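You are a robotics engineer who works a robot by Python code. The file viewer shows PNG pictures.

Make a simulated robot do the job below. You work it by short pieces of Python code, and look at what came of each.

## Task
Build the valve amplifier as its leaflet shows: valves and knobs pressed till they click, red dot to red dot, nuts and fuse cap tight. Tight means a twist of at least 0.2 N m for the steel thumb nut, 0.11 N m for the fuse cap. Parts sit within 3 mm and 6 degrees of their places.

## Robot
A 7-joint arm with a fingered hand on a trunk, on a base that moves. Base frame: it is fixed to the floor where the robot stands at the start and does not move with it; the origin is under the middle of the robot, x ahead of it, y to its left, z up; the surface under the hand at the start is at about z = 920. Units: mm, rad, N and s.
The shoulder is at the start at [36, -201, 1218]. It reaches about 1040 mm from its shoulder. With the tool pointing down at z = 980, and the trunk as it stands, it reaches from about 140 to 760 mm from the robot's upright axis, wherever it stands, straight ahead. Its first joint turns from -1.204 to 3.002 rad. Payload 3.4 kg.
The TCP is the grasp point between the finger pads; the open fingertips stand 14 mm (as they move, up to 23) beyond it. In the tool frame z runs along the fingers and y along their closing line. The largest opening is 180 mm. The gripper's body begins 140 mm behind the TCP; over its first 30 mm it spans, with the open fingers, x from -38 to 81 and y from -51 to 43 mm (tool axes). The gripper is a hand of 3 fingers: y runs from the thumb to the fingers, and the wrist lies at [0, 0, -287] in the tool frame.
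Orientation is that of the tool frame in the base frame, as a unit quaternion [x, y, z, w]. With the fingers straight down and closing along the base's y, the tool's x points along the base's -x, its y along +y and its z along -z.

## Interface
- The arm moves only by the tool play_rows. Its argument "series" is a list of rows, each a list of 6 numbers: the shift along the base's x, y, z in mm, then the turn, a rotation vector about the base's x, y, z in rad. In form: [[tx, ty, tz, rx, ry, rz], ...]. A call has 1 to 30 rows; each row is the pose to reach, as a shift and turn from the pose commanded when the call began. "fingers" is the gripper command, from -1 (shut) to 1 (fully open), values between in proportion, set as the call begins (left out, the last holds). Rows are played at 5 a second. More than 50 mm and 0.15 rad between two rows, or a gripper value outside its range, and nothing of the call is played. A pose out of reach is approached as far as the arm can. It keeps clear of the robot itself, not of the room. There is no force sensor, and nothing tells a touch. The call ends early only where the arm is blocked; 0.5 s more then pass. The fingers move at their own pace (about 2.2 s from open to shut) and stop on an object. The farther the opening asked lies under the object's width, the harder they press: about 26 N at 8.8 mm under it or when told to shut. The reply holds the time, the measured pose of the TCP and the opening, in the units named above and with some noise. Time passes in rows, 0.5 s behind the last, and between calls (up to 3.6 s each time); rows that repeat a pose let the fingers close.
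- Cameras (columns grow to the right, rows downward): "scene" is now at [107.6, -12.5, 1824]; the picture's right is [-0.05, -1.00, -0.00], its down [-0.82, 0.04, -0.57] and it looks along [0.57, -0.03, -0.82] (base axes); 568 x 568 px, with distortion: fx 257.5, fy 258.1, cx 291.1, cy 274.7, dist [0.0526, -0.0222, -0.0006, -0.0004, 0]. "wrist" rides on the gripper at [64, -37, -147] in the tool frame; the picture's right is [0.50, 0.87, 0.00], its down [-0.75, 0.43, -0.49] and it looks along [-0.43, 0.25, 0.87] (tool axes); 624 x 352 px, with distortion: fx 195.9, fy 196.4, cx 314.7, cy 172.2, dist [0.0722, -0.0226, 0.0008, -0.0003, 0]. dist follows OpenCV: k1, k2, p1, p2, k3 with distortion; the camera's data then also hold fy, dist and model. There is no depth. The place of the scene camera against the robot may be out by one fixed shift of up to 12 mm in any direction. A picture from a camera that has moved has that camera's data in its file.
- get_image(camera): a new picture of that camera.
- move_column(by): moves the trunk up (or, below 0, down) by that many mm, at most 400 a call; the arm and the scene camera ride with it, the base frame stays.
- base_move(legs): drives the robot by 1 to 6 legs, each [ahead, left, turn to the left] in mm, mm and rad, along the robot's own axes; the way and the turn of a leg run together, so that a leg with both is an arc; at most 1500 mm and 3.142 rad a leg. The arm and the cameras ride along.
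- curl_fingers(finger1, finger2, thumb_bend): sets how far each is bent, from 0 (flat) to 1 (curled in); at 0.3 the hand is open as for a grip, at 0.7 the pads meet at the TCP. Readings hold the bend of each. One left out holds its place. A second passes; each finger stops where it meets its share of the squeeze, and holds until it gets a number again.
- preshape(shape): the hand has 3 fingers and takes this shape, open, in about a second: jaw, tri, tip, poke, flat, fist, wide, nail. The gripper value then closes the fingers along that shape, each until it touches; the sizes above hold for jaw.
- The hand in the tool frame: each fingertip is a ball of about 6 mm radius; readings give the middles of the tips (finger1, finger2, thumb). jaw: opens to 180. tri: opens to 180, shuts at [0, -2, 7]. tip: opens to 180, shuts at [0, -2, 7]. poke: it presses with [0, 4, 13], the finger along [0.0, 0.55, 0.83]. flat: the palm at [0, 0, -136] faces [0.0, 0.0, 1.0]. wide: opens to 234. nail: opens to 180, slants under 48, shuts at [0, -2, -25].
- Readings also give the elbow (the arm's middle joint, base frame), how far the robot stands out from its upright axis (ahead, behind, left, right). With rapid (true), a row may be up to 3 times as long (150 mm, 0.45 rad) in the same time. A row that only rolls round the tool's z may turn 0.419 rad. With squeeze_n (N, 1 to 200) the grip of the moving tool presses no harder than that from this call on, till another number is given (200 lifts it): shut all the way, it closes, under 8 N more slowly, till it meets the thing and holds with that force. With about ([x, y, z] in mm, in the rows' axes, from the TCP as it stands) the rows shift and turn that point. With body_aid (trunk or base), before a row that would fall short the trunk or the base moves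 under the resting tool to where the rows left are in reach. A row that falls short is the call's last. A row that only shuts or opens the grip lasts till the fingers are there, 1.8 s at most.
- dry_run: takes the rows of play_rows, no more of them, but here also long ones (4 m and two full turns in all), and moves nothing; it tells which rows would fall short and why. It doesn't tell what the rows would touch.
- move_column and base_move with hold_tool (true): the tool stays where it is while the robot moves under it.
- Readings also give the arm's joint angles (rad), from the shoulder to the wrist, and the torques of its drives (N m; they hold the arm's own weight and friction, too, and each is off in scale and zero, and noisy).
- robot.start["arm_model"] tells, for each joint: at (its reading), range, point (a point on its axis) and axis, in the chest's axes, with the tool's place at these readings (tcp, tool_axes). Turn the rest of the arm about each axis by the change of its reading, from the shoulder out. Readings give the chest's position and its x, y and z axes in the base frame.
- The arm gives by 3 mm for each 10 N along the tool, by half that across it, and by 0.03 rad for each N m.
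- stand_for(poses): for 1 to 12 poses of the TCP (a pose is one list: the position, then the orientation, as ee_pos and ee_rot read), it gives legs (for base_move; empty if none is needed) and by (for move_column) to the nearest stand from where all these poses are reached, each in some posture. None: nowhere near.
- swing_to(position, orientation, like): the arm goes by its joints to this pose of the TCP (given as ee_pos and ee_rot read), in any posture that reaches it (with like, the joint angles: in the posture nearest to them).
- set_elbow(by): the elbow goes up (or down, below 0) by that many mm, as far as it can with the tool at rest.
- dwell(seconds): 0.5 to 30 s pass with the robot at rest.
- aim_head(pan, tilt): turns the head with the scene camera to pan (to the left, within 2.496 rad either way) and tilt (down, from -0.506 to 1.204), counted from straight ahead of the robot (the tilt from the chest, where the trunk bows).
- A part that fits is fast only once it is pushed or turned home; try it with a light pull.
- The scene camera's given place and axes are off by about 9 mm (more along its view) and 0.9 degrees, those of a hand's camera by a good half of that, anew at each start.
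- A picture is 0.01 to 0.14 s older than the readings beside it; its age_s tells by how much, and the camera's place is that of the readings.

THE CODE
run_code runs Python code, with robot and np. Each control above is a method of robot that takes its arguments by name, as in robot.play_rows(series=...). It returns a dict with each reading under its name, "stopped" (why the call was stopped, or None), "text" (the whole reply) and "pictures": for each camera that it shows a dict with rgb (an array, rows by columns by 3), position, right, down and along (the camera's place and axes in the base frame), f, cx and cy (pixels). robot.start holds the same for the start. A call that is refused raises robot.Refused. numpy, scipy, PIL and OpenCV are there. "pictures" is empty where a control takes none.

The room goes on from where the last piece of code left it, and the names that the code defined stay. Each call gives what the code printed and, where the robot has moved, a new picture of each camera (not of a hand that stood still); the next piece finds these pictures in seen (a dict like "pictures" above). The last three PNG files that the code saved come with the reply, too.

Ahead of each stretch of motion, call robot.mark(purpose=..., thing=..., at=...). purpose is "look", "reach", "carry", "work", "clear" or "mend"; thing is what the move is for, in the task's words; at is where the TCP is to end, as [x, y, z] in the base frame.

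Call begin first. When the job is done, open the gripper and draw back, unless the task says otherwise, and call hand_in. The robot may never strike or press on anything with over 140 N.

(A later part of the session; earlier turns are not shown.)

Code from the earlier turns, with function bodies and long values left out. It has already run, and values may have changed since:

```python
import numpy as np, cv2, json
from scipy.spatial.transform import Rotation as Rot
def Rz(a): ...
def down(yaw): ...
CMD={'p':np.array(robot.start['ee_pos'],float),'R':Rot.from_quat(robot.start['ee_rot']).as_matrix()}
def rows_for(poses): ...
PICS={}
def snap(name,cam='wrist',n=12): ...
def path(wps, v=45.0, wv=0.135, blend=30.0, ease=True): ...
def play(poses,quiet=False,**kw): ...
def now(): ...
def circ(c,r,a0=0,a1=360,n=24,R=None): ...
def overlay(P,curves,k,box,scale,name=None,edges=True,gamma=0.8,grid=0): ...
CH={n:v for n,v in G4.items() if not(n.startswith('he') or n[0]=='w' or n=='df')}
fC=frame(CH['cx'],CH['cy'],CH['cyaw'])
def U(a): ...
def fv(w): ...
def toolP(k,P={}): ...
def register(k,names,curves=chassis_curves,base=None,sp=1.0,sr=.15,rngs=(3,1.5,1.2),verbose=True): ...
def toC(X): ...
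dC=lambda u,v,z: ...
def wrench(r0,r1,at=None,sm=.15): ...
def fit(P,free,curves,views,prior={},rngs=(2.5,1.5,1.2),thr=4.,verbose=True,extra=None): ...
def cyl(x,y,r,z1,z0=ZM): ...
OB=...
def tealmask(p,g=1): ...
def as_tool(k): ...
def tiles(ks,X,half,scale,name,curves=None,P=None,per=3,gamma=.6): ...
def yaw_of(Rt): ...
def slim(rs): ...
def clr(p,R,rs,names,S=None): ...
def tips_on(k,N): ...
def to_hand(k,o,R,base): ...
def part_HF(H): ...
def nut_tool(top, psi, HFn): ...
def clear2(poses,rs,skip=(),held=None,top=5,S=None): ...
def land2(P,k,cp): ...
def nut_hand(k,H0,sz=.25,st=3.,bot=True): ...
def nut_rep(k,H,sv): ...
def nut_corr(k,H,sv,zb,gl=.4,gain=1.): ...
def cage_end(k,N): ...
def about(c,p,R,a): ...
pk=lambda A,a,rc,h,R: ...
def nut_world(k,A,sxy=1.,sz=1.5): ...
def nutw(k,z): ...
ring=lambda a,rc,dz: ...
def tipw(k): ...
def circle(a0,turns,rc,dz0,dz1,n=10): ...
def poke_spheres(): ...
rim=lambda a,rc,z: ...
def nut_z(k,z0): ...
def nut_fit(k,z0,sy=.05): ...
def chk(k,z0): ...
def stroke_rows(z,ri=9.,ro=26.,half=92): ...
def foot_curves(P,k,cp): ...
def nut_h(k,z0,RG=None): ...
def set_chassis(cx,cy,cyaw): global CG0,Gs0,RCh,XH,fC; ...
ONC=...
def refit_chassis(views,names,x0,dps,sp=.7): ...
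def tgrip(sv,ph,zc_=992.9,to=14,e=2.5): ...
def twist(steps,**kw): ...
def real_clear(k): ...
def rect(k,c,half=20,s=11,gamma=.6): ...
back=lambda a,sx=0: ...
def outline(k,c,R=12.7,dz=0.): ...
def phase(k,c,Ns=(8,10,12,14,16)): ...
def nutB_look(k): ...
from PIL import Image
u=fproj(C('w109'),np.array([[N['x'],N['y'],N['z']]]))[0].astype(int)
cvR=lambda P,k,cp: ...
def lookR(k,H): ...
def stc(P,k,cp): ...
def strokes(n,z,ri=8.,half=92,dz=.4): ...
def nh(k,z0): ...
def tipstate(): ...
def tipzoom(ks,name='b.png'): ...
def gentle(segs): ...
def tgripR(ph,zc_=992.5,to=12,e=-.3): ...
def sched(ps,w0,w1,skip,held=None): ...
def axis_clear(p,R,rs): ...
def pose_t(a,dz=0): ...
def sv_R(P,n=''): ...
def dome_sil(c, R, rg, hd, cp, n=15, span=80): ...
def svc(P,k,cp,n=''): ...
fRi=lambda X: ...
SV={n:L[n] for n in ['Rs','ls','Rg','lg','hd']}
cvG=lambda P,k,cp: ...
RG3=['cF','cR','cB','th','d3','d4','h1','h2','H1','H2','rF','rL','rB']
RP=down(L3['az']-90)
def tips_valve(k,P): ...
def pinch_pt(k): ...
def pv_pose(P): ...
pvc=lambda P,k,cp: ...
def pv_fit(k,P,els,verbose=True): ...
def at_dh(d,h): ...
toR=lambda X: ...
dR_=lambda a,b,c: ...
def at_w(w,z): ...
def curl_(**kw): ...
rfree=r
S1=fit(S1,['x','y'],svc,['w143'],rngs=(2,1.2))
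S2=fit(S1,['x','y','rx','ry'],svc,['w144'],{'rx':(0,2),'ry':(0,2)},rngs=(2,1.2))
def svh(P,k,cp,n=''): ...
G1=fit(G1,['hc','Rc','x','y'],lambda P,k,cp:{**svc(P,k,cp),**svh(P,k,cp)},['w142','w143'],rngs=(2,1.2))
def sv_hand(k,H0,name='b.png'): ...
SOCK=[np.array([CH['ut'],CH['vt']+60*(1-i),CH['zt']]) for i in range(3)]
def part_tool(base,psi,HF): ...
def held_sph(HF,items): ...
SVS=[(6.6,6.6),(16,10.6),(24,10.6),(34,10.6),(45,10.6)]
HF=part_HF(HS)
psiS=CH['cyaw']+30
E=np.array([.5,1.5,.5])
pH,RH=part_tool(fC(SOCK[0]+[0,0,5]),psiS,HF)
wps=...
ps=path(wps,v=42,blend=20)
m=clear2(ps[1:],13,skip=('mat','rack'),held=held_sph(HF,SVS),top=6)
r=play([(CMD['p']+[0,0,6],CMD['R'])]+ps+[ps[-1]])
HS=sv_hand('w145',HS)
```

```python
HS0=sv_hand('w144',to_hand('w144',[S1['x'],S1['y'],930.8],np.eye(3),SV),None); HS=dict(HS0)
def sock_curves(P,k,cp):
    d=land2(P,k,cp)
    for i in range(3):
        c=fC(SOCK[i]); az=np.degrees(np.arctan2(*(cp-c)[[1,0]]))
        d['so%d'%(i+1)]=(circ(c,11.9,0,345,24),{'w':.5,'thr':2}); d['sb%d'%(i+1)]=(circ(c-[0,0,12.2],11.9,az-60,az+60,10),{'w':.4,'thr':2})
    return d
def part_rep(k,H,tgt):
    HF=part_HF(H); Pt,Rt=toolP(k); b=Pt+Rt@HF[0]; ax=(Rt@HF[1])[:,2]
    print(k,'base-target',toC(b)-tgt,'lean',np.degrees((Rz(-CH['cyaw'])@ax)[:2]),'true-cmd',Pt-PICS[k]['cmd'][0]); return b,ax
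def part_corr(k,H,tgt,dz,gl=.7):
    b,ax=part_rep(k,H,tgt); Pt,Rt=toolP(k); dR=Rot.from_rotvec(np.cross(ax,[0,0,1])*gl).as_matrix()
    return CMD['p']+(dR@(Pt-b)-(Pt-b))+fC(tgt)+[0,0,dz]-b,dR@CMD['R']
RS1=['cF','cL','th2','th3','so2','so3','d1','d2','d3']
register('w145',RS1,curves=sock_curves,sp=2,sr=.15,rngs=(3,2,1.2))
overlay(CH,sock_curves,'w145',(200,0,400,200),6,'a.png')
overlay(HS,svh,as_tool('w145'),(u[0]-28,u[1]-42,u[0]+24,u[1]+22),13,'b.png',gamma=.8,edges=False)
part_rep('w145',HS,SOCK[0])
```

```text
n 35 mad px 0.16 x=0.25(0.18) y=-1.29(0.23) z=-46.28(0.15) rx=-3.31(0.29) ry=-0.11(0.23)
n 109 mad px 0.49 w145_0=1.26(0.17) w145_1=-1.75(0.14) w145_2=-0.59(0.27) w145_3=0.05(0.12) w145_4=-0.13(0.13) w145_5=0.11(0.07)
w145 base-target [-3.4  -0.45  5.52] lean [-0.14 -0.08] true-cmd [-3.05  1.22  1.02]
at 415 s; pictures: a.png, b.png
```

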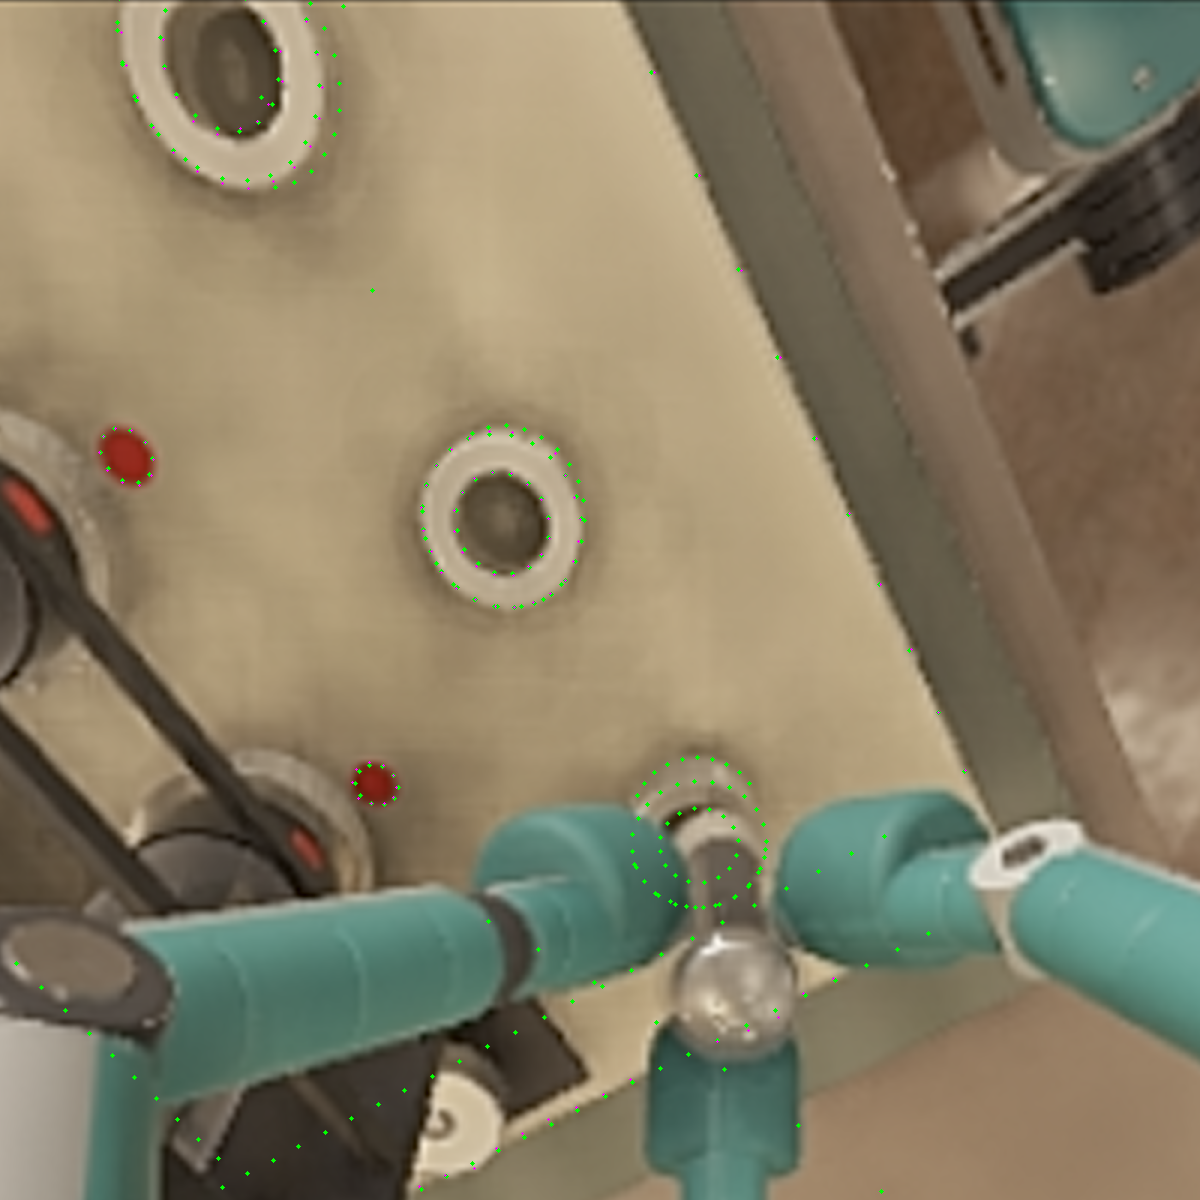

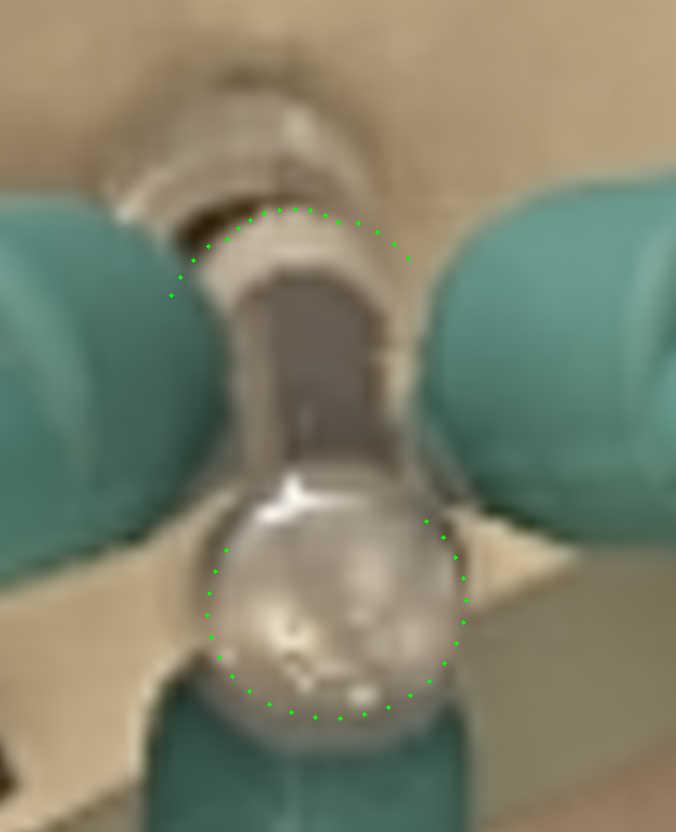

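```python
p1,R1=part_corr('w145',HS,SOCK[0],2.)
p1=p1-dC(.5,0,0)
r=play([(p1+[0,0,1.5],R1),(p1,R1),(p1,R1)]); rfree=r
def look_s(k,H,tgt,RG):
    snap(k); PICS[k]['mask']=tealmask(PICS[k],2); register(k,RG,curves=sock_curves,sp=2,sr=.15,rngs=(3,2,1.2)); part_rep(k,H,tgt)
    a=overlay(H,svh,as_tool(k),(u[0]-28,u[1]-42,u[0]+24,u[1]+22),11,None,gamma=.8,edges=False)
    b=overlay(CH,lambda P,k,cp:{n:v for n,v in sock_curves(P,k,cp).items() if n[:2] in('th','so','sb')},k,(u[0]-28,u[1]-42,u[0]+24,u[1]+22),11,None,gamma=.8,edges=False)
    Image.fromarray(np.hstack([a,b])).save('b.png')
look_s('w146',HS,SOCK[0],RS1)
```

```text
w145 base-target [-3.4  -0.45  5.52] lean [-0.14 -0.08] true-cmd [-3.05  1.22  1.02]
t 415.5 stop None tcp [ 398.66  223.86 1040.81] dp [-1.77  1.22  1.34] drot [ 0.14 -0.17 -0.26] w 17.1 bend [0.67, 0.67, 0.66]
   tips [[11.1, 6.5, 6.6], [-10.2, 6.9, 7.3], [0.6, -11.3, 5.8]] q [2.103, 0.264, -1.883, 1.74, -1.093, 1.292, 2.463] tau [20.68, 0.81, 9.38, -3.59, 0.79, -0.23, -0.11] roll [1.047, -5.585]
n 104 mad px 0.47 w146_0=0.88(0.16) w146_1=0.12(0.13) w146_2=-1.11(0.27) w146_3=0.07(0.12) w146_4=-0.09(0.13) w146_5=0.01(0.07)
w146 base-target [1.73 0.39 1.21] lean [-0.14 -0.17] true-cmd [-0.89  1.35  0.23]
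at 416 s; pictures: scene, wrist, b.png
```

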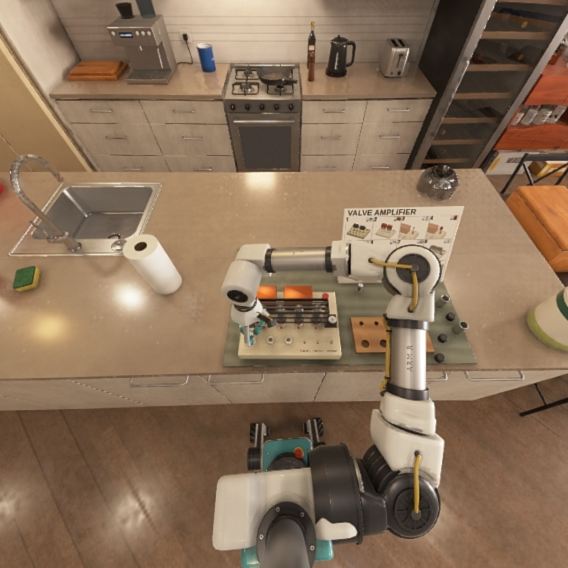

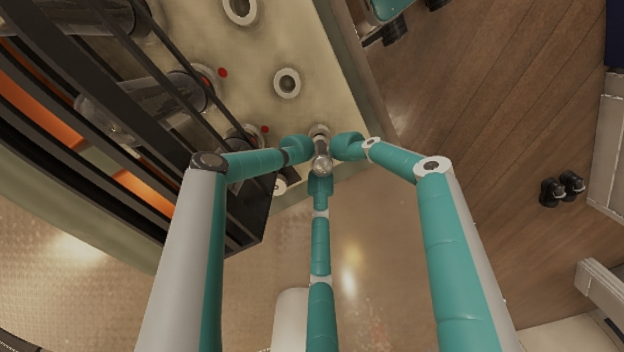

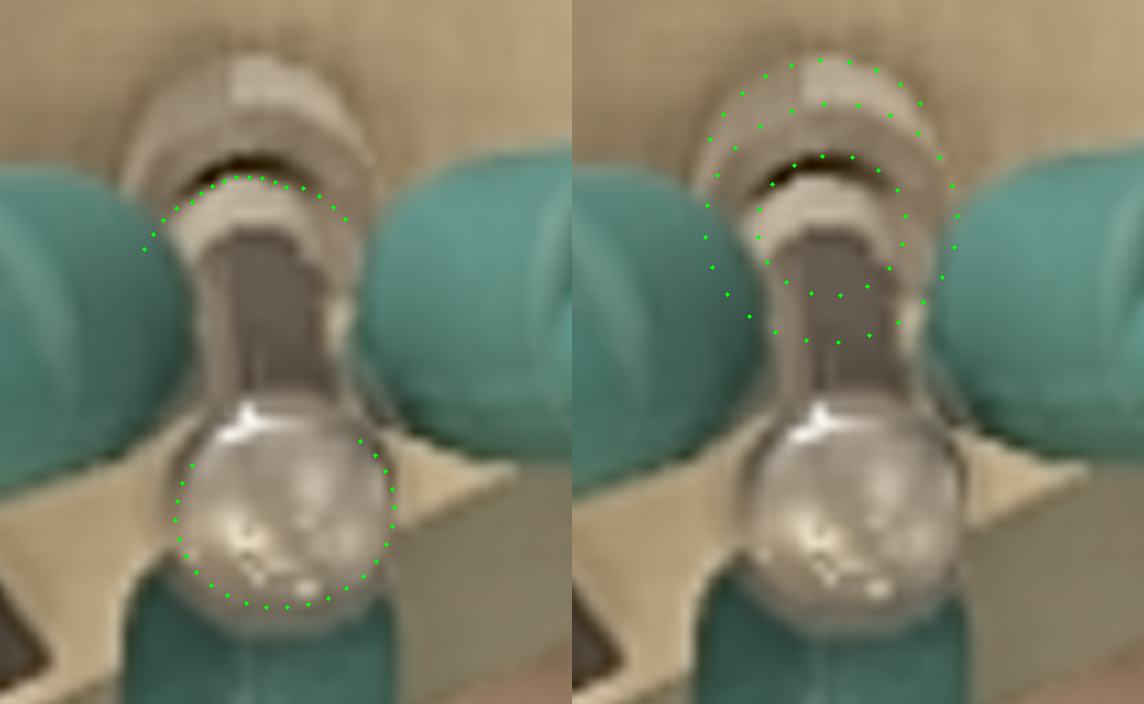

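```python
p0=CMD['p']+dC(-1.4,-.4,0); R1=CMD['R']
r=play([(p0,R1),(p0-[0,0,1.5],R1),(p0-[0,0,3.5],R1),(p0-[0,0,5],R1),(p0-[0,0,5],R1)]); print(wrench(rfree,r,fC(SOCK[0]))[0])
look_s('w147',HS,SOCK[0],RS1)
```

```text
t 416.8 stop None tcp [ 398.94  224.36 1035.  ] dp [-0.07  2.03  0.53] drot [ 0.21 -0.16 -0.24] w 17.0 bend [0.67, 0.67, 0.66]
   tips [[11.1, 6.5, 6.6], [-10.2, 6.9, 7.3], [0.1, -13.3, 6.1]] q [2.098, 0.262, -1.888, 1.744, -1.1, 1.285, 2.466] tau [20.34, 0.91, 9.13, -3.43, 0.52, -0.23, -0.09] roll [1.047, -5.585]
[-0.49  0.1   1.08  0.    0.03  0.02]
n 104 mad px 0.54 w147_0=0.05(0.15) w147_1=-0.70(0.13) w147_2=0.17(0.27) w147_3=0.13(0.12) w147_4=-0.12(0.13) w147_5=0.04(0.07)
w147 base-target [ 1.21  0.15 -3.32] lean [-0.16 -0.31] true-cmd [-0.02  1.33  0.7 ]
at 417 s; pictures: scene, wrist, b.png
```

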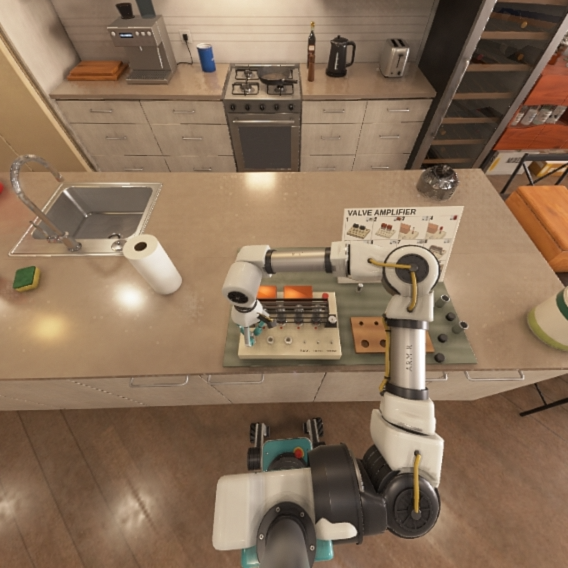

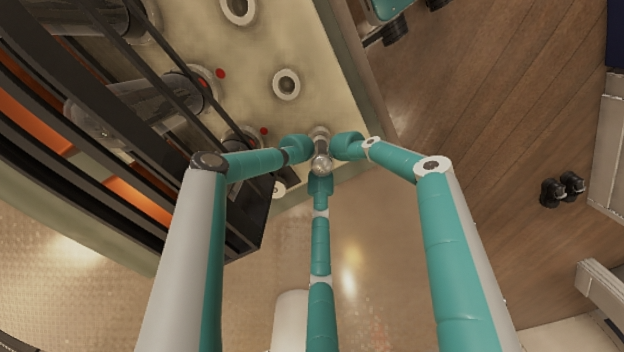

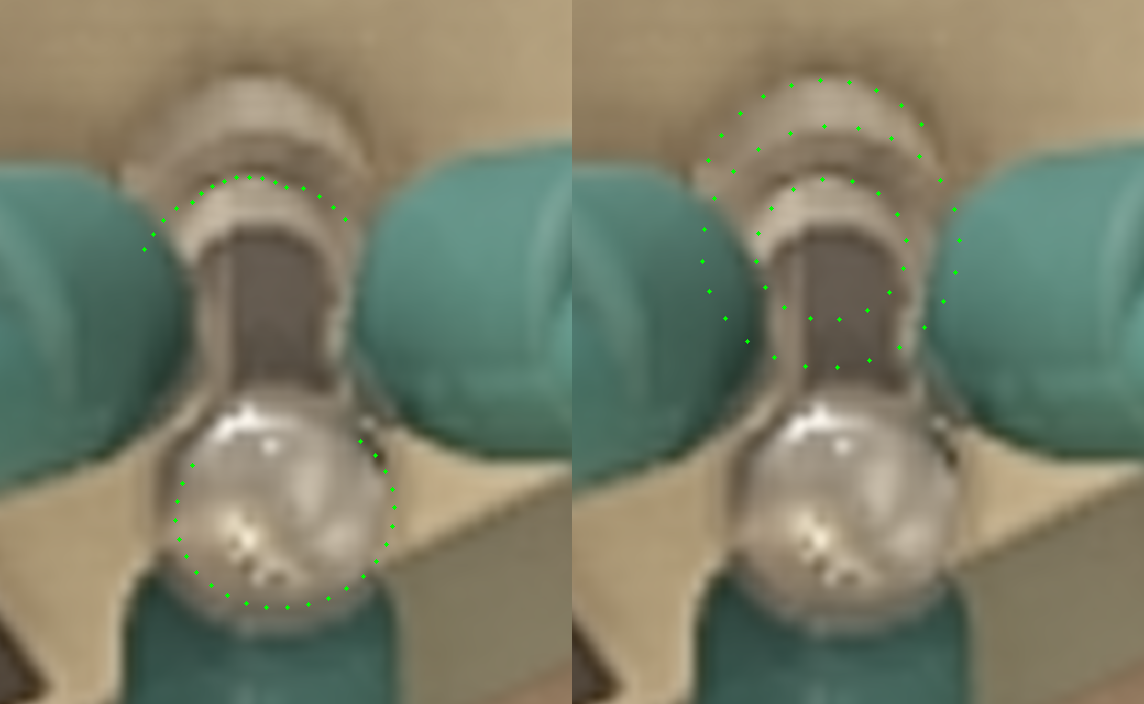

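```python
robot.mark(purpose='work',thing='small valve',at=list(map(float,CMD['p']-[0,0,8])))
p0=CMD['p']+dC(-.3,0,0); R1=CMD['R']
def press(p0,R1,zs,at,**kw):
    r=play([(p0-[0,0,z],R1) for z in zs],quiet=True,**kw); F=wrench(rfree,r,at)[0]; p,_=now()
    print('cmd -%.1f'%zs[-1],'tcp',p,'dp',p-CMD['p'],'F',F[:3],'tips',r['fingertips']); return p,F
press(p0,R1,[3,6,8,8],fC(SOCK[0]),fingers=-1,squeeze_n=26)
press(p0,R1,[10.5,13,13],fC(SOCK[0]))
look_s('w148',HS,SOCK[0],RS1)
```

```text
cmd -8.0 tcp [ 398.58  222.85 1030.95] dp [-0.13  0.5   4.48] F [-0.15  0.35  7.87] tips [[11.1, 6.5, 6.6], [-10.2, 6.9, 7.3], [0.1, -13.3, 6.1]]
cmd -13.0 tcp [ 398.01  224.39 1025.95] dp [-0.69  2.04  4.48] F [-0.25  0.91  8.32] tips [[11.3, 7.3, 6.5], [-10.2, 6.9, 7.3], [0.1, -13.3, 6.1]]
n 103 mad px 0.46 w148_0=1.20(0.13) w148_1=-1.37(0.10) w148_2=-0.71(0.22) w148_3=0.21(0.12) w148_4=-0.17(0.12) w148_5=0.02(0.07)
w148 base-target [  1.55  -0.27 -13.23] lean [-0.23 -0.57] true-cmd [0.51 0.67 3.77]
at 419 s; pictures: scene, wrist, b.png
```

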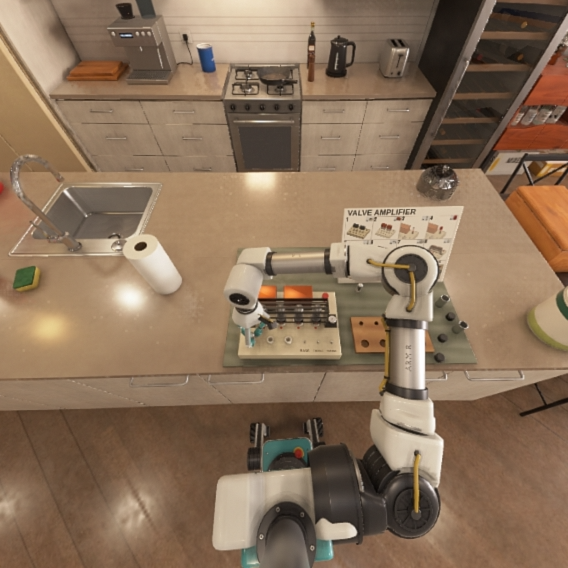

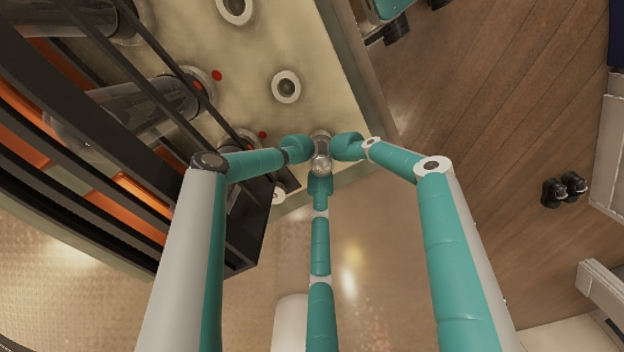

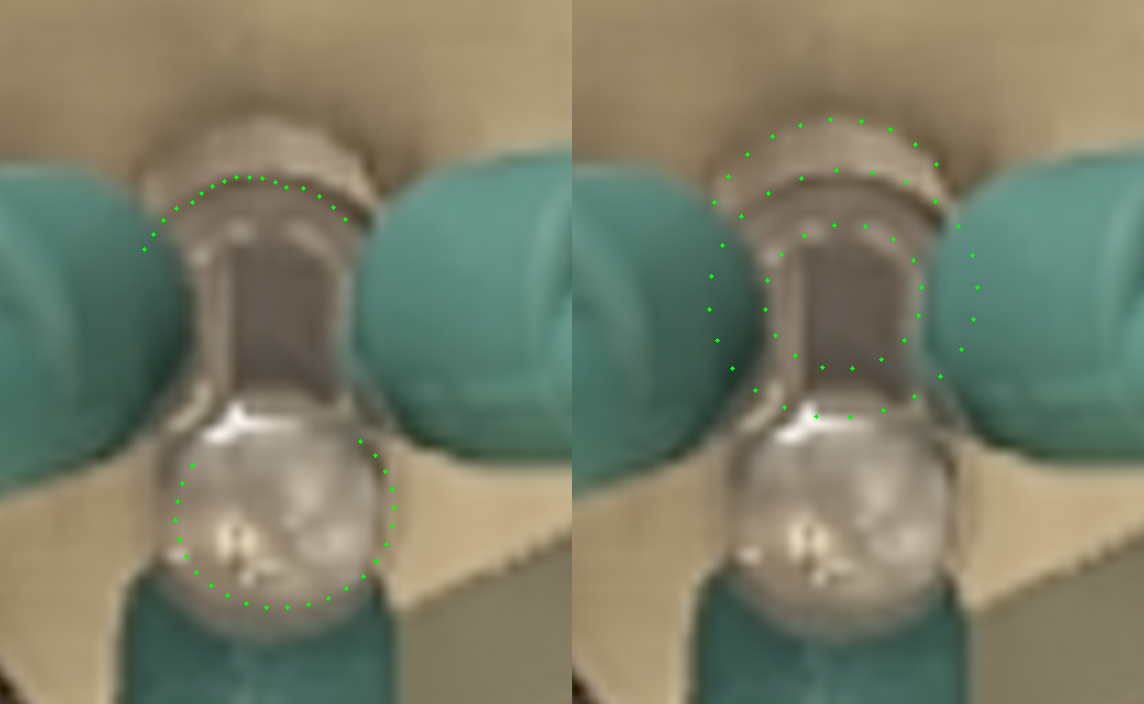

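```python
press(p0,R1,[15.5,18,18],fC(SOCK[0]))
press(p0,R1,[13,9,6.5,5.5,5.5],fC(SOCK[0]))
look_s('w149',HS,SOCK[0],RS1)
```

```text
cmd -18.0 tcp [ 396.93  226.09 1025.26] dp [-1.77  3.74  8.78] F [-1.31  0.46 17.25] tips [[11.3, 7.3, 6.5], [-10.2, 6.9, 7.3], [0.1, -13.3, 6.1]]
cmd -5.5 tcp [ 398.64  223.49 1028.6 ] dp [-0.06  1.14 -0.38] F [-1.12  1.28 -8.74] tips [[12.4, 6.8, 6.8], [-11.6, 7.2, 6.9], [0.1, -13.3, 6.1]]
n 102 mad px 0.46 w149_0=0.79(0.13) w149_1=-0.09(0.10) w149_2=-2.37(0.24) w149_3=0.22(0.11) w149_4=-0.20(0.12) w149_5=-0.05(0.07)
w149 base-target [  1.62  -0.15 -12.26] lean [-0.09 -0.23] true-cmd [ 0.73  1.05 -2.75]
at 420 s; pictures: scene, wrist, b.png
```

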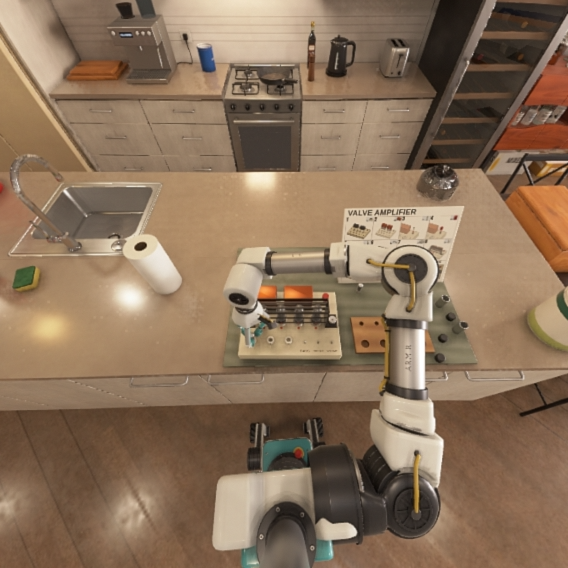

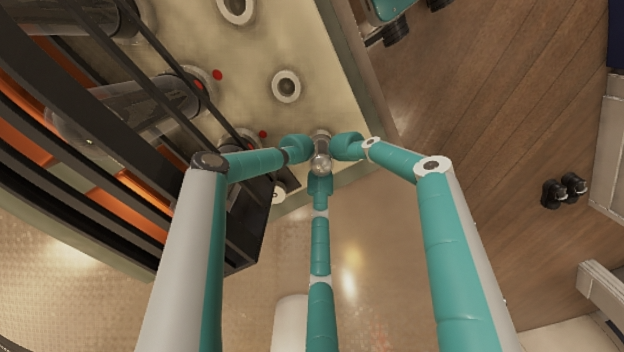

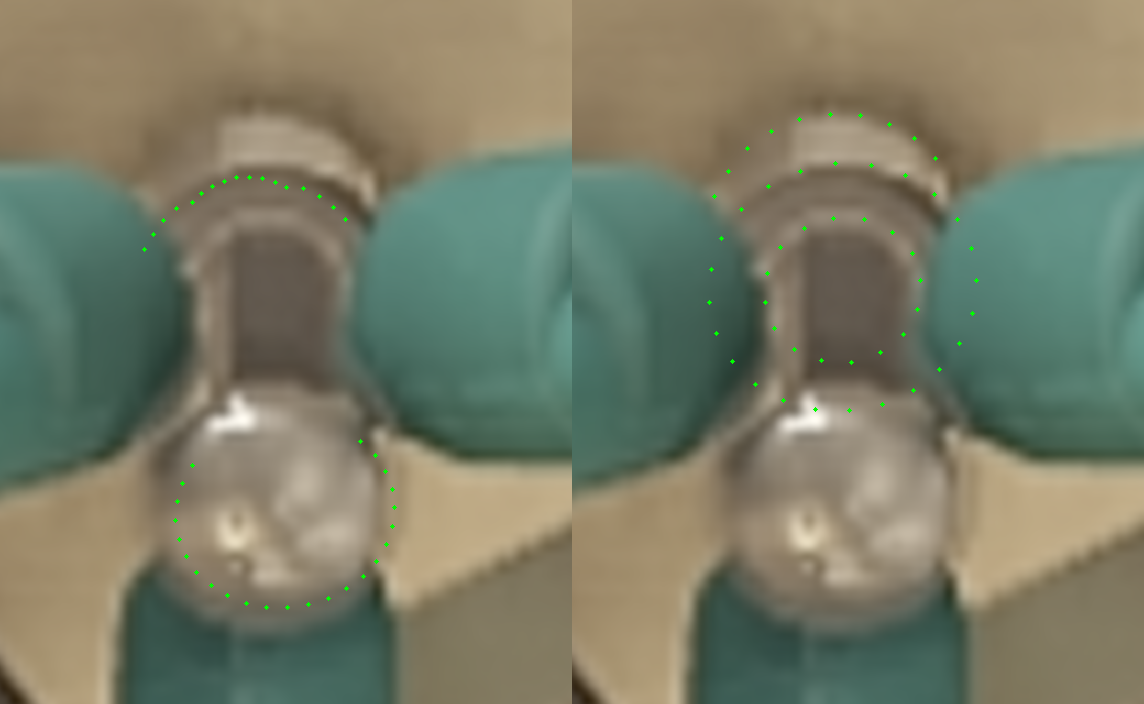

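```python
B=fit({**SV,'x':590.3,'y':-186.,'z':930.5},['x','y'],svc,['w110','w117','w125','w126','w133','w135','w142'],rngs=(3,2,1.2))
ONC['sv1']=(SOCK[0][0],SOCK[0][1],10.7,1036.5); OB['sv1']=cyl(*fC(SOCK[0])[:2],10.7,1036.5); OB['smallB']=cyl(B['x'],B['y'],10.7,986.5); OB['smallA']=cyl(493.2,-399.8,10.7,986.5)
RS_=down(psiS); tB=np.array([B['x'],B['y'],930.8+39+7])
robot.mark(purpose='clear',thing='small valve',at=list(map(float,p0+[0,0,25])))
ps0=[(p0-[0,0,8.5],R1),(p0-[0,0,9],R1),(p0-[0,0,4],R1)]
keep=dict(CMD); CMD['p']=ps0[-1][0]
ps=path([(p0+[0,0,24],RS_),(fC([-86,60,1062]),RS_),(fC([-84,-185,1055]),RS_),(fC([20,-262,1040]),RS_),(tB+[-6,0,48],RS_),(tB+[0,-1,26],RS_)],v=46,blend=22); print(len(ps))
m=clear2(ps,23,skip=('mat',),top=5); CMD.update(keep); assert m>3
r=play(ps0+ps[:1],fingers=fv(34),squeeze_n=20,quiet=True) if False else None
robot.mark(purpose='reach',thing='small valve',at=list(map(float,tB)))
r=play(ps0+ps+[ps[-1]],fingers=fv(34),squeeze_n=20)
RGB=['cR','cB','k2B','h1','h2','h3','rB','rL','H1','H2']
def stand_look(k,P,RG,name='b.png'):
    snap(k); PICS[k]['mask']=tealmask(PICS[k],2); register(k,RG,curves=cvG,sp=1.5,sr=.15,rngs=(3,2,1.2))
    cv=lambda P,k,cp:{**svc(P,k,cp),**{n:v for n,v in svh(P,k,cp).items() if n=='get'}}
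    P=fit({**P,**SV},['x','y'],cv,[k],rngs=(4,2,1.2)); Pt=toolP(k)[0]; tips_valve(k,P); print('valve-tcp',np.array([P['x'],P['y']])-Pt[:2],'true-cmd',Pt-CMD['p'])
    tiles([k],np.array([[P['x'],P['y'],960]]),30,11,name,curves=cv,P=P,gamma=.7,per=1); return P
B=stand_look('w150',B,RGB)
```

```text
n 383 mad px 0.71 x=591.49(0.08) y=-184.68(0.03)
15
clear [('sv1', (4.1, 0)), ('cage', (4.5, 0)), ('smallB', (8.8, 14)), ('ssock1', (32.4, 0)), ('ssock2', (39.0, 0))]
t 424.8 stop None tcp [ 588.88 -182.71 1002.3 ] dp [-2.61  2.97 -0.5 ] drot [ 0.04  0.07 -0.39] w 34.1 bend [0.63, 0.62, 0.62]
   tips [[20.2, 11.1, 7.0], [-20.2, 11.6, 8.1], [0.0, -23.4, 7.1]] q [2.035, 0.883, -2.065, 1.358, -1.285, 1.468, 1.518] tau [21.83, -5.83, 10.43, -2.2, 0.85, -0.11, -0.05] roll [1.571, -4.538]
n 86 mad px 0.35 w150_0=-0.65(0.14) w150_1=0.52(0.17) w150_2=-1.77(0.37) w150_3=-0.20(0.13) w150_4=0.04(0.08) w150_5=0.21(0.04)
n 83 mad px 0.50 x=590.00(0.07) y=-186.88(0.09)
tips in valve frame (x,y,axial) [[-24.8, 5.8, 63.1], [11.3, 23.9, 61.8], [8.4, -16.4, 63.0]] r [25.49 26.46 18.42] z [993.57 992.35 993.46]
valve-tcp [ 1.78 -4.69] true-cmd [-3.26  3.49 -2.27]
at 425 s; pictures: scene, wrist, b.png
```

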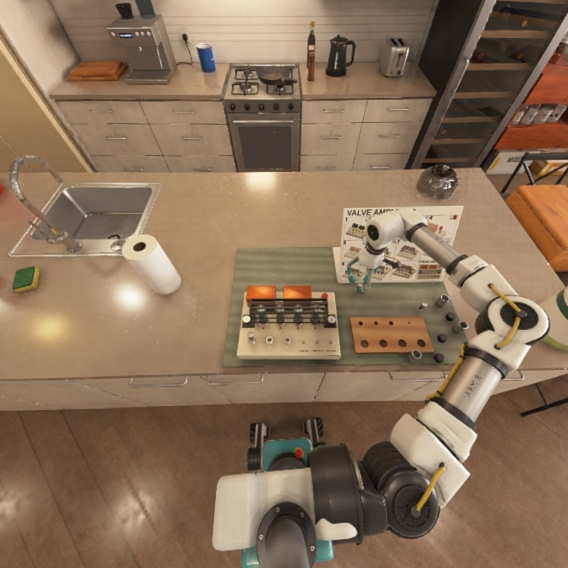

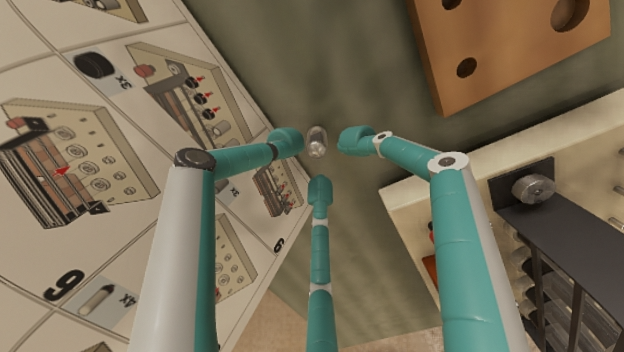

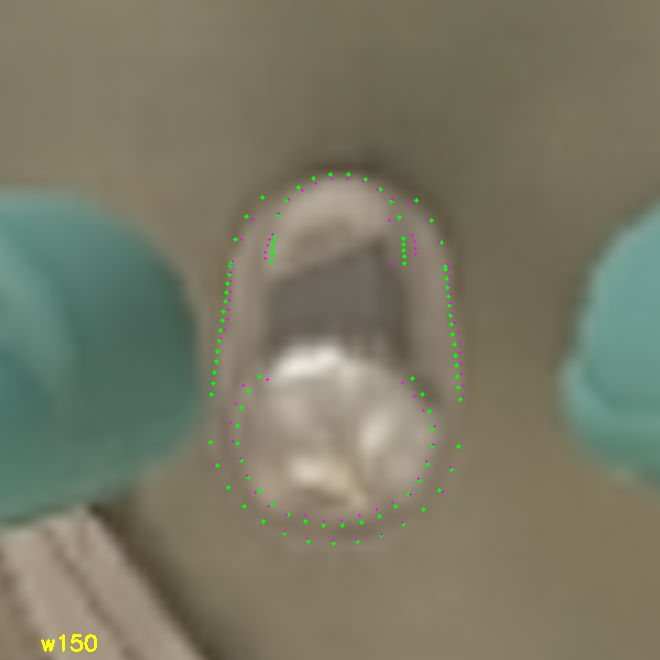

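```python
tB=np.array([B['x'],B['y'],930.8+39+7]); E=np.array([-1.5,2.5,-.5])
p1=tB-E
r=play([(p1+[0,0,22],RS_),(p1+[0,0,15],RS_),(p1+[0,0,7],RS_),(p1+[0,0,1.5],RS_),(p1,RS_),(p1,RS_)]); rfree=r
B=stand_look('w151',B,RGB)
```

```text
t 426.1 stop None tcp [ 592.57 -188.84  976.14] dp [ 1.07  0.54 -1.16] drot [ 0.12 -0.01 -0.27] w 34.1 bend [0.63, 0.62, 0.62]
   tips [[20.2, 11.1, 7.0], [-20.2, 11.6, 8.1], [0.0, -23.4, 7.1]] q [1.995, 0.888, -2.068, 1.349, -1.3, 1.431, 1.508] tau [21.43, -5.48, 10.28, -1.82, 0.66, -0.19, -0.02] roll [1.571, -4.363]
n 73 mad px 0.35 w151_0=-1.78(0.13) w151_1=0.98(0.15) w151_2=0.01(0.35) w151_3=-0.16(0.12) w151_4=0.24(0.08) w151_5=0.10(0.04)
n 86 mad px 0.30 x=590.13(0.06) y=-186.44(0.08)
tips in valve frame (x,y,axial) [[-22.4, -0.3, 38.7], [13.7, 17.8, 37.5], [10.8, -22.5, 38.5]] r [22.39 22.51 24.96] z [969.23 967.98 969.02]
valve-tcp [-0.66  1.42] true-cmd [-0.71  1.52 -1.16]
at 426 s; pictures: scene, wrist, b.png
```

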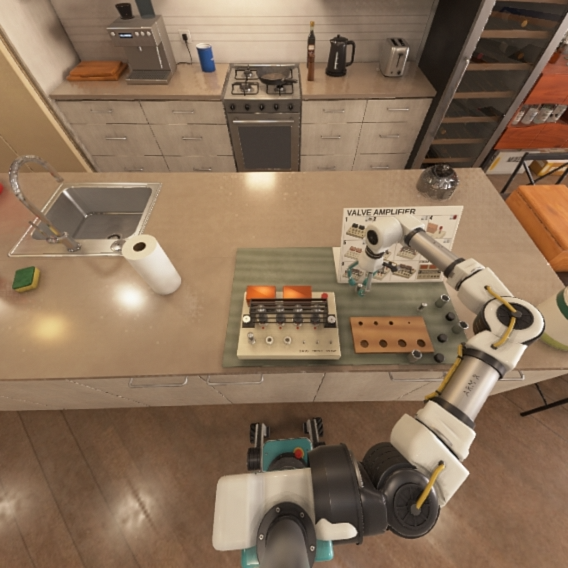

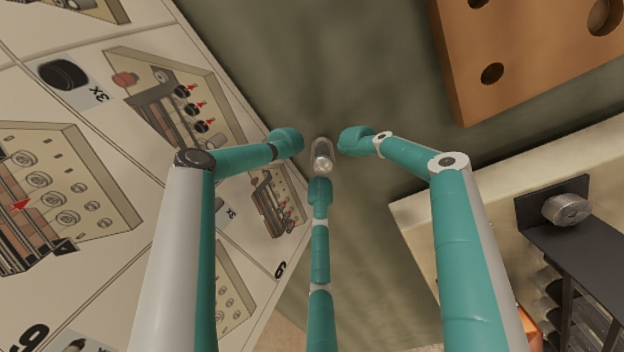

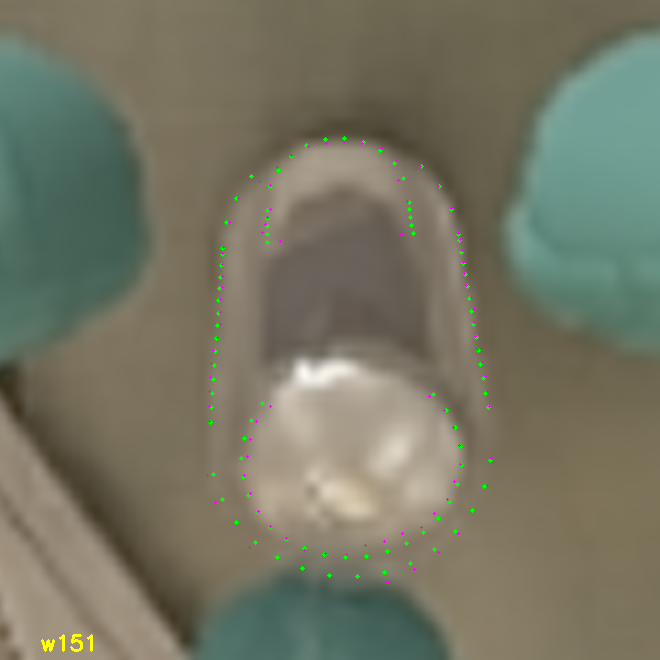

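```python
r=play([(CMD['p']+[0,0,.6],RS_)]*5,fingers=-1,squeeze_n=20); print(wrench(rfree,r)[0])
snap('w152'); PICS['w152']['mask']=tealmask(PICS['w152'],2); register('w152',RGB,curves=cvG,sp=1.5,sr=.15,rngs=(3,2,1.2))
HS=sv_hand('w152',to_hand('w152',[B['x'],B['y'],930.6],np.eye(3),SV))
```

```text
t 428.0 stop None tcp [ 591.51 -187.17  978.29] dp [0.01 2.21 0.39] drot [ 0.17  0.13 -0.38] w 19.6 bend [0.66, 0.67, 0.65]
   tips [[13.3, 7.7, 6.8], [-9.6, 6.8, 6.6], [-0.6, -12.9, 5.0]] q [1.997, 0.89, -2.068, 1.353, -1.3, 1.433, 1.508] tau [21.95, -5.2, 10.24, -2.0, 0.76, -0.17, -0.09] roll [1.571, -4.363]
[ 0.13  0.06 -0.62 -0.05 -0.01 -0.06]
n 70 mad px 0.43 w152_0=-1.05(0.13) w152_1=-0.80(0.17) w152_2=-1.68(0.37) w152_3=-0.15(0.12) w152_4=0.05(0.08) w152_5=0.16(0.05)
n 37 mad px 0.14 x=0.35(0.17) y=-1.31(0.21) z=-46.04(0.15) rx=-2.26(0.26) ry=-1.78(0.23)
at 428 s; pictures: scene, wrist, b.png
```

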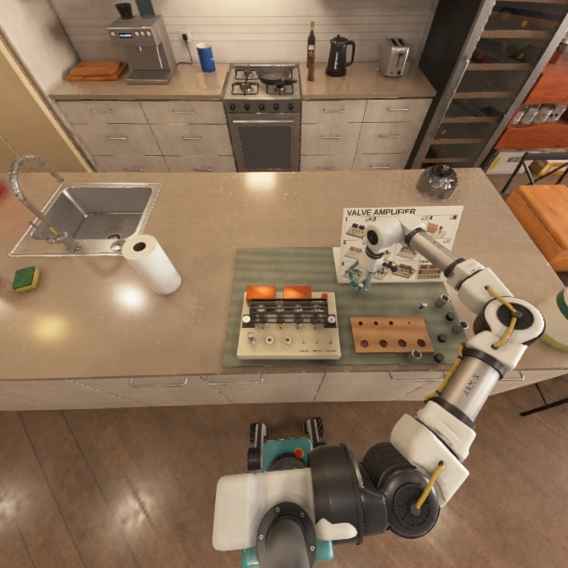

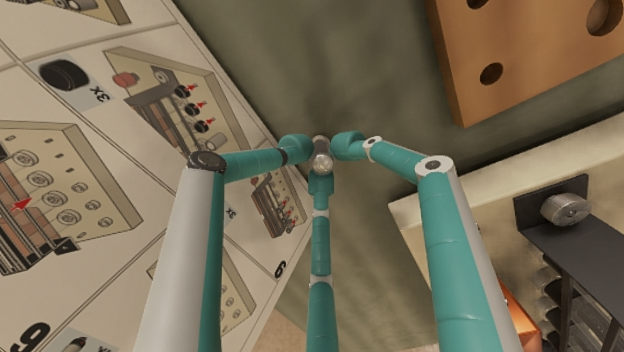

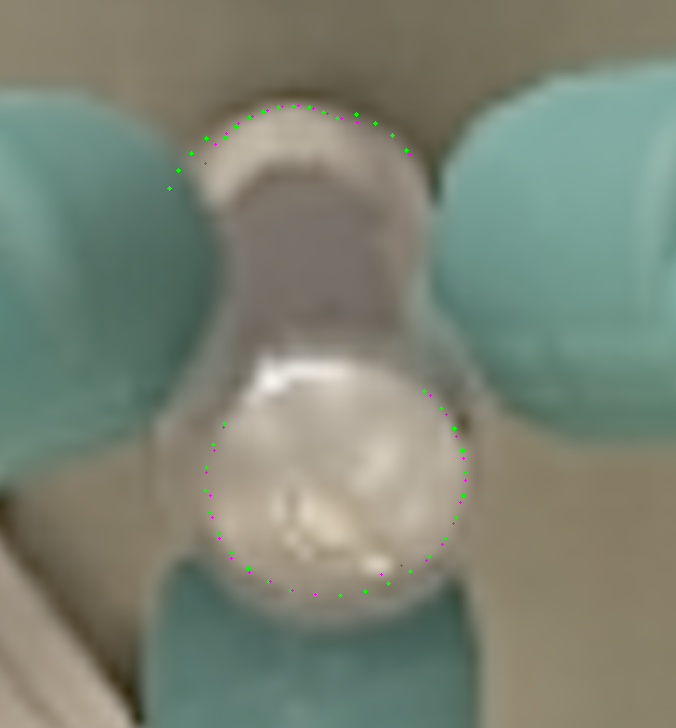

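```python
OB.pop('smallB',None)
def carry_valve(i,wps0,E):
    global HF
    HF=part_HF(HS); pH,RH=part_tool(fC(SOCK[i]+[.6,0,4]),psiS,HF)
    wps=wps0(RH)+[(fC([-82,SOCK[i][1]-30,1060]),RH),(pH-E+[0,0,5],RH)]
    ps=path(wps,v=45,blend=22)+[(pH-E+[0,0,2],RH),(pH-E,RH),(pH-E,RH)]; print(len(ps))
    m=clear2(ps[1:],13,skip=('mat',),held=held_sph(HF,SVS),top=5); assert m>2.5
    robot.mark(purpose='carry',thing='small valve',at=list(map(float,pH-[0,0,16])))
    return play([(CMD['p']+[0,0,6],CMD['R'])]+ps)
r=carry_valve(1,lambda RH:[(CMD['p']+[-3,0,34],CMD['R']),(fC([20,-262,1045]),RH),(fC([-84,-185,1062]),RH)],np.array([-1.2,1.3,.7])); rfree=r
RS2=['cF','cL','th3','so3','d1','d2','d3','d4','sb2']
look_s('w153',HS,SOCK[1],RS2)
overlay(CH,register.cf,'w153',(150,0,450,250),4,'a.png')
```

```text
17
clear [('ssock2', (3.3, 14)), ('cage', (5.5, 15)), ('chassis', (15.5, 14)), ('shaft0', (18.4, 9)), ('shaft1', (19.0, 8))]
t 431.8 stop None tcp [ 394.84  166.91 1042.95] dp [-1.49  2.93  1.39] drot [-0.01  0.16 -0.09] w 19.6 bend [0.67, 0.68, 0.65]
   tips [[12.0, 6.7, 5.5], [-9.6, 6.8, 6.6], [0.7, -12.8, 6.1]] q [2.14, 0.384, -1.922, 1.82, -1.08, 1.328, 2.403] tau [20.1, 0.26, 9.22, -2.75, 0.74, -0.27, -0.03] roll [1.047, -5.411]
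n 107 mad px 0.41 w153_0=1.62(0.15) w153_1=-0.62(0.13) w153_2=-0.41(0.23) w153_3=0.22(0.10) w153_4=-0.18(0.12) w153_5=0.22(0.07)
w153 base-target [1.86 1.26 4.28] lean [-0.01 -0.21] true-cmd [0.13 2.3  0.98]
at 432 s; pictures: scene, wrist, b.png, a.png
```

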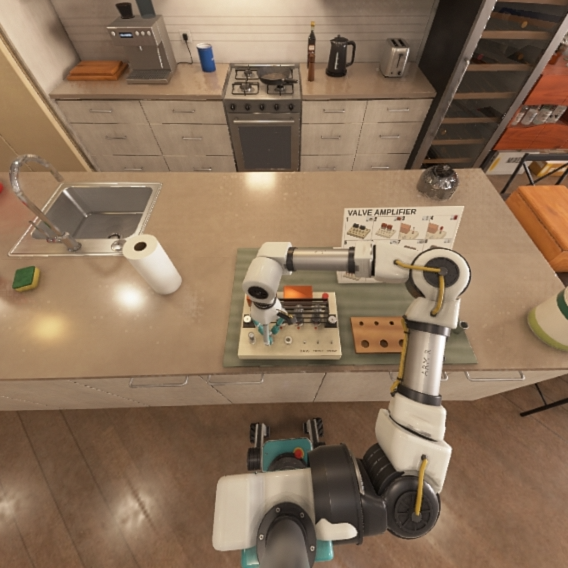

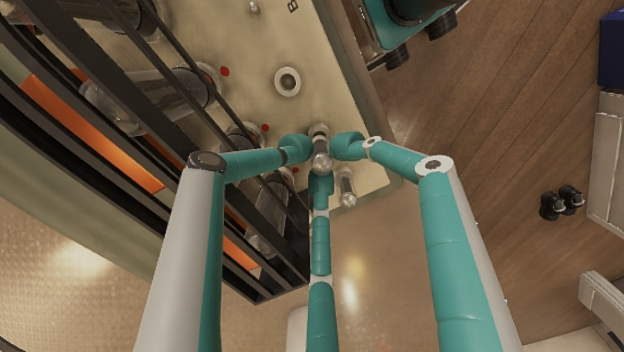

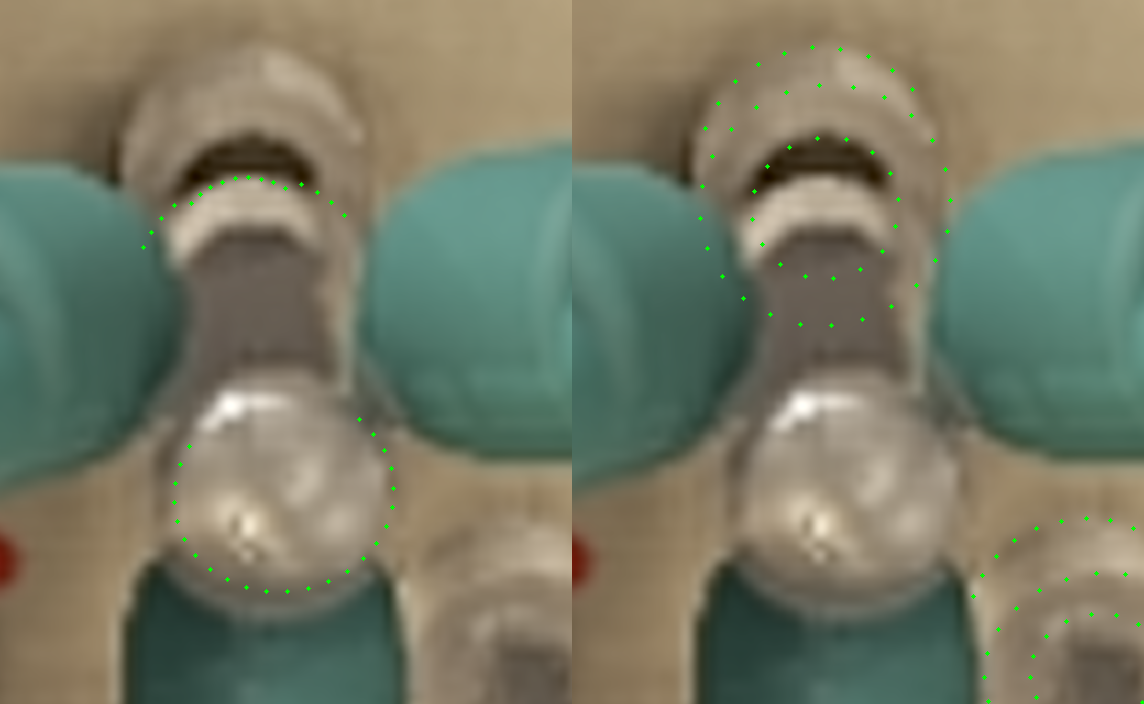

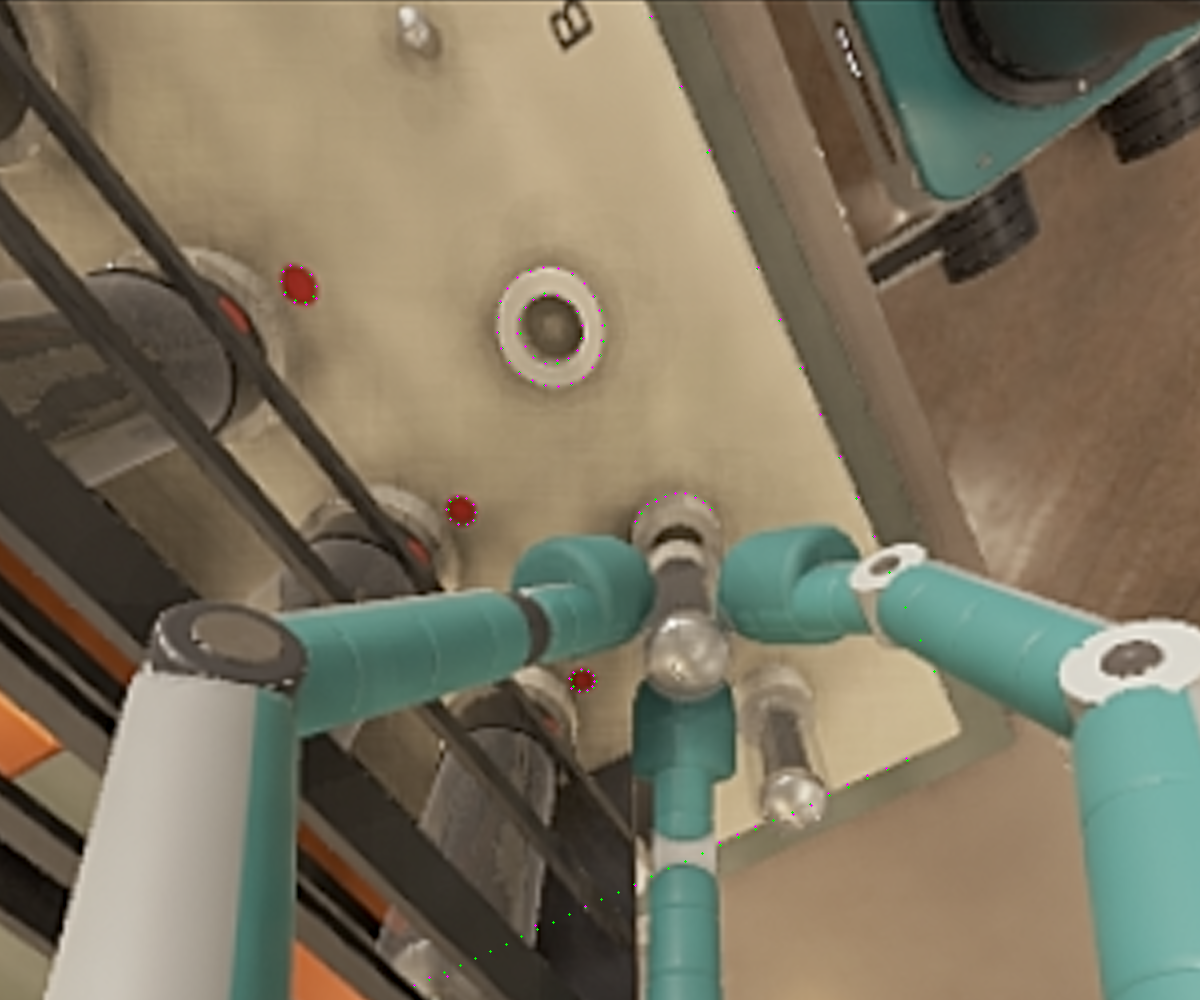

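```python
p0=CMD['p']+dC(-1.5,-1.1,0); R1=CMD['R']
press(p0,R1,[.5,2.5,4.5,6.5,8,8],fC(SOCK[1]))
look_s('w154',HS,SOCK[1],RS2)
```

```text
cmd -8.0 tcp [ 394.45  164.75 1035.32] dp [-0.31  1.77  1.76] F [0.16 0.91 1.72] tips [[12.0, 6.7, 5.5], [-11.5, 6.6, 7.0], [0.7, -12.8, 6.1]]
n 108 mad px 0.42 w154_0=0.60(0.13) w154_1=-0.11(0.11) w154_2=-0.37(0.22) w154_3=0.30(0.10) w154_4=-0.21(0.12) w154_5=0.13(0.07)
w154 base-target [ 0.7  -0.4  -3.31] lean [-0.17 -0.3 ] true-cmd [0.29 1.66 1.39]
at 433 s; pictures: scene, wrist, b.png
```

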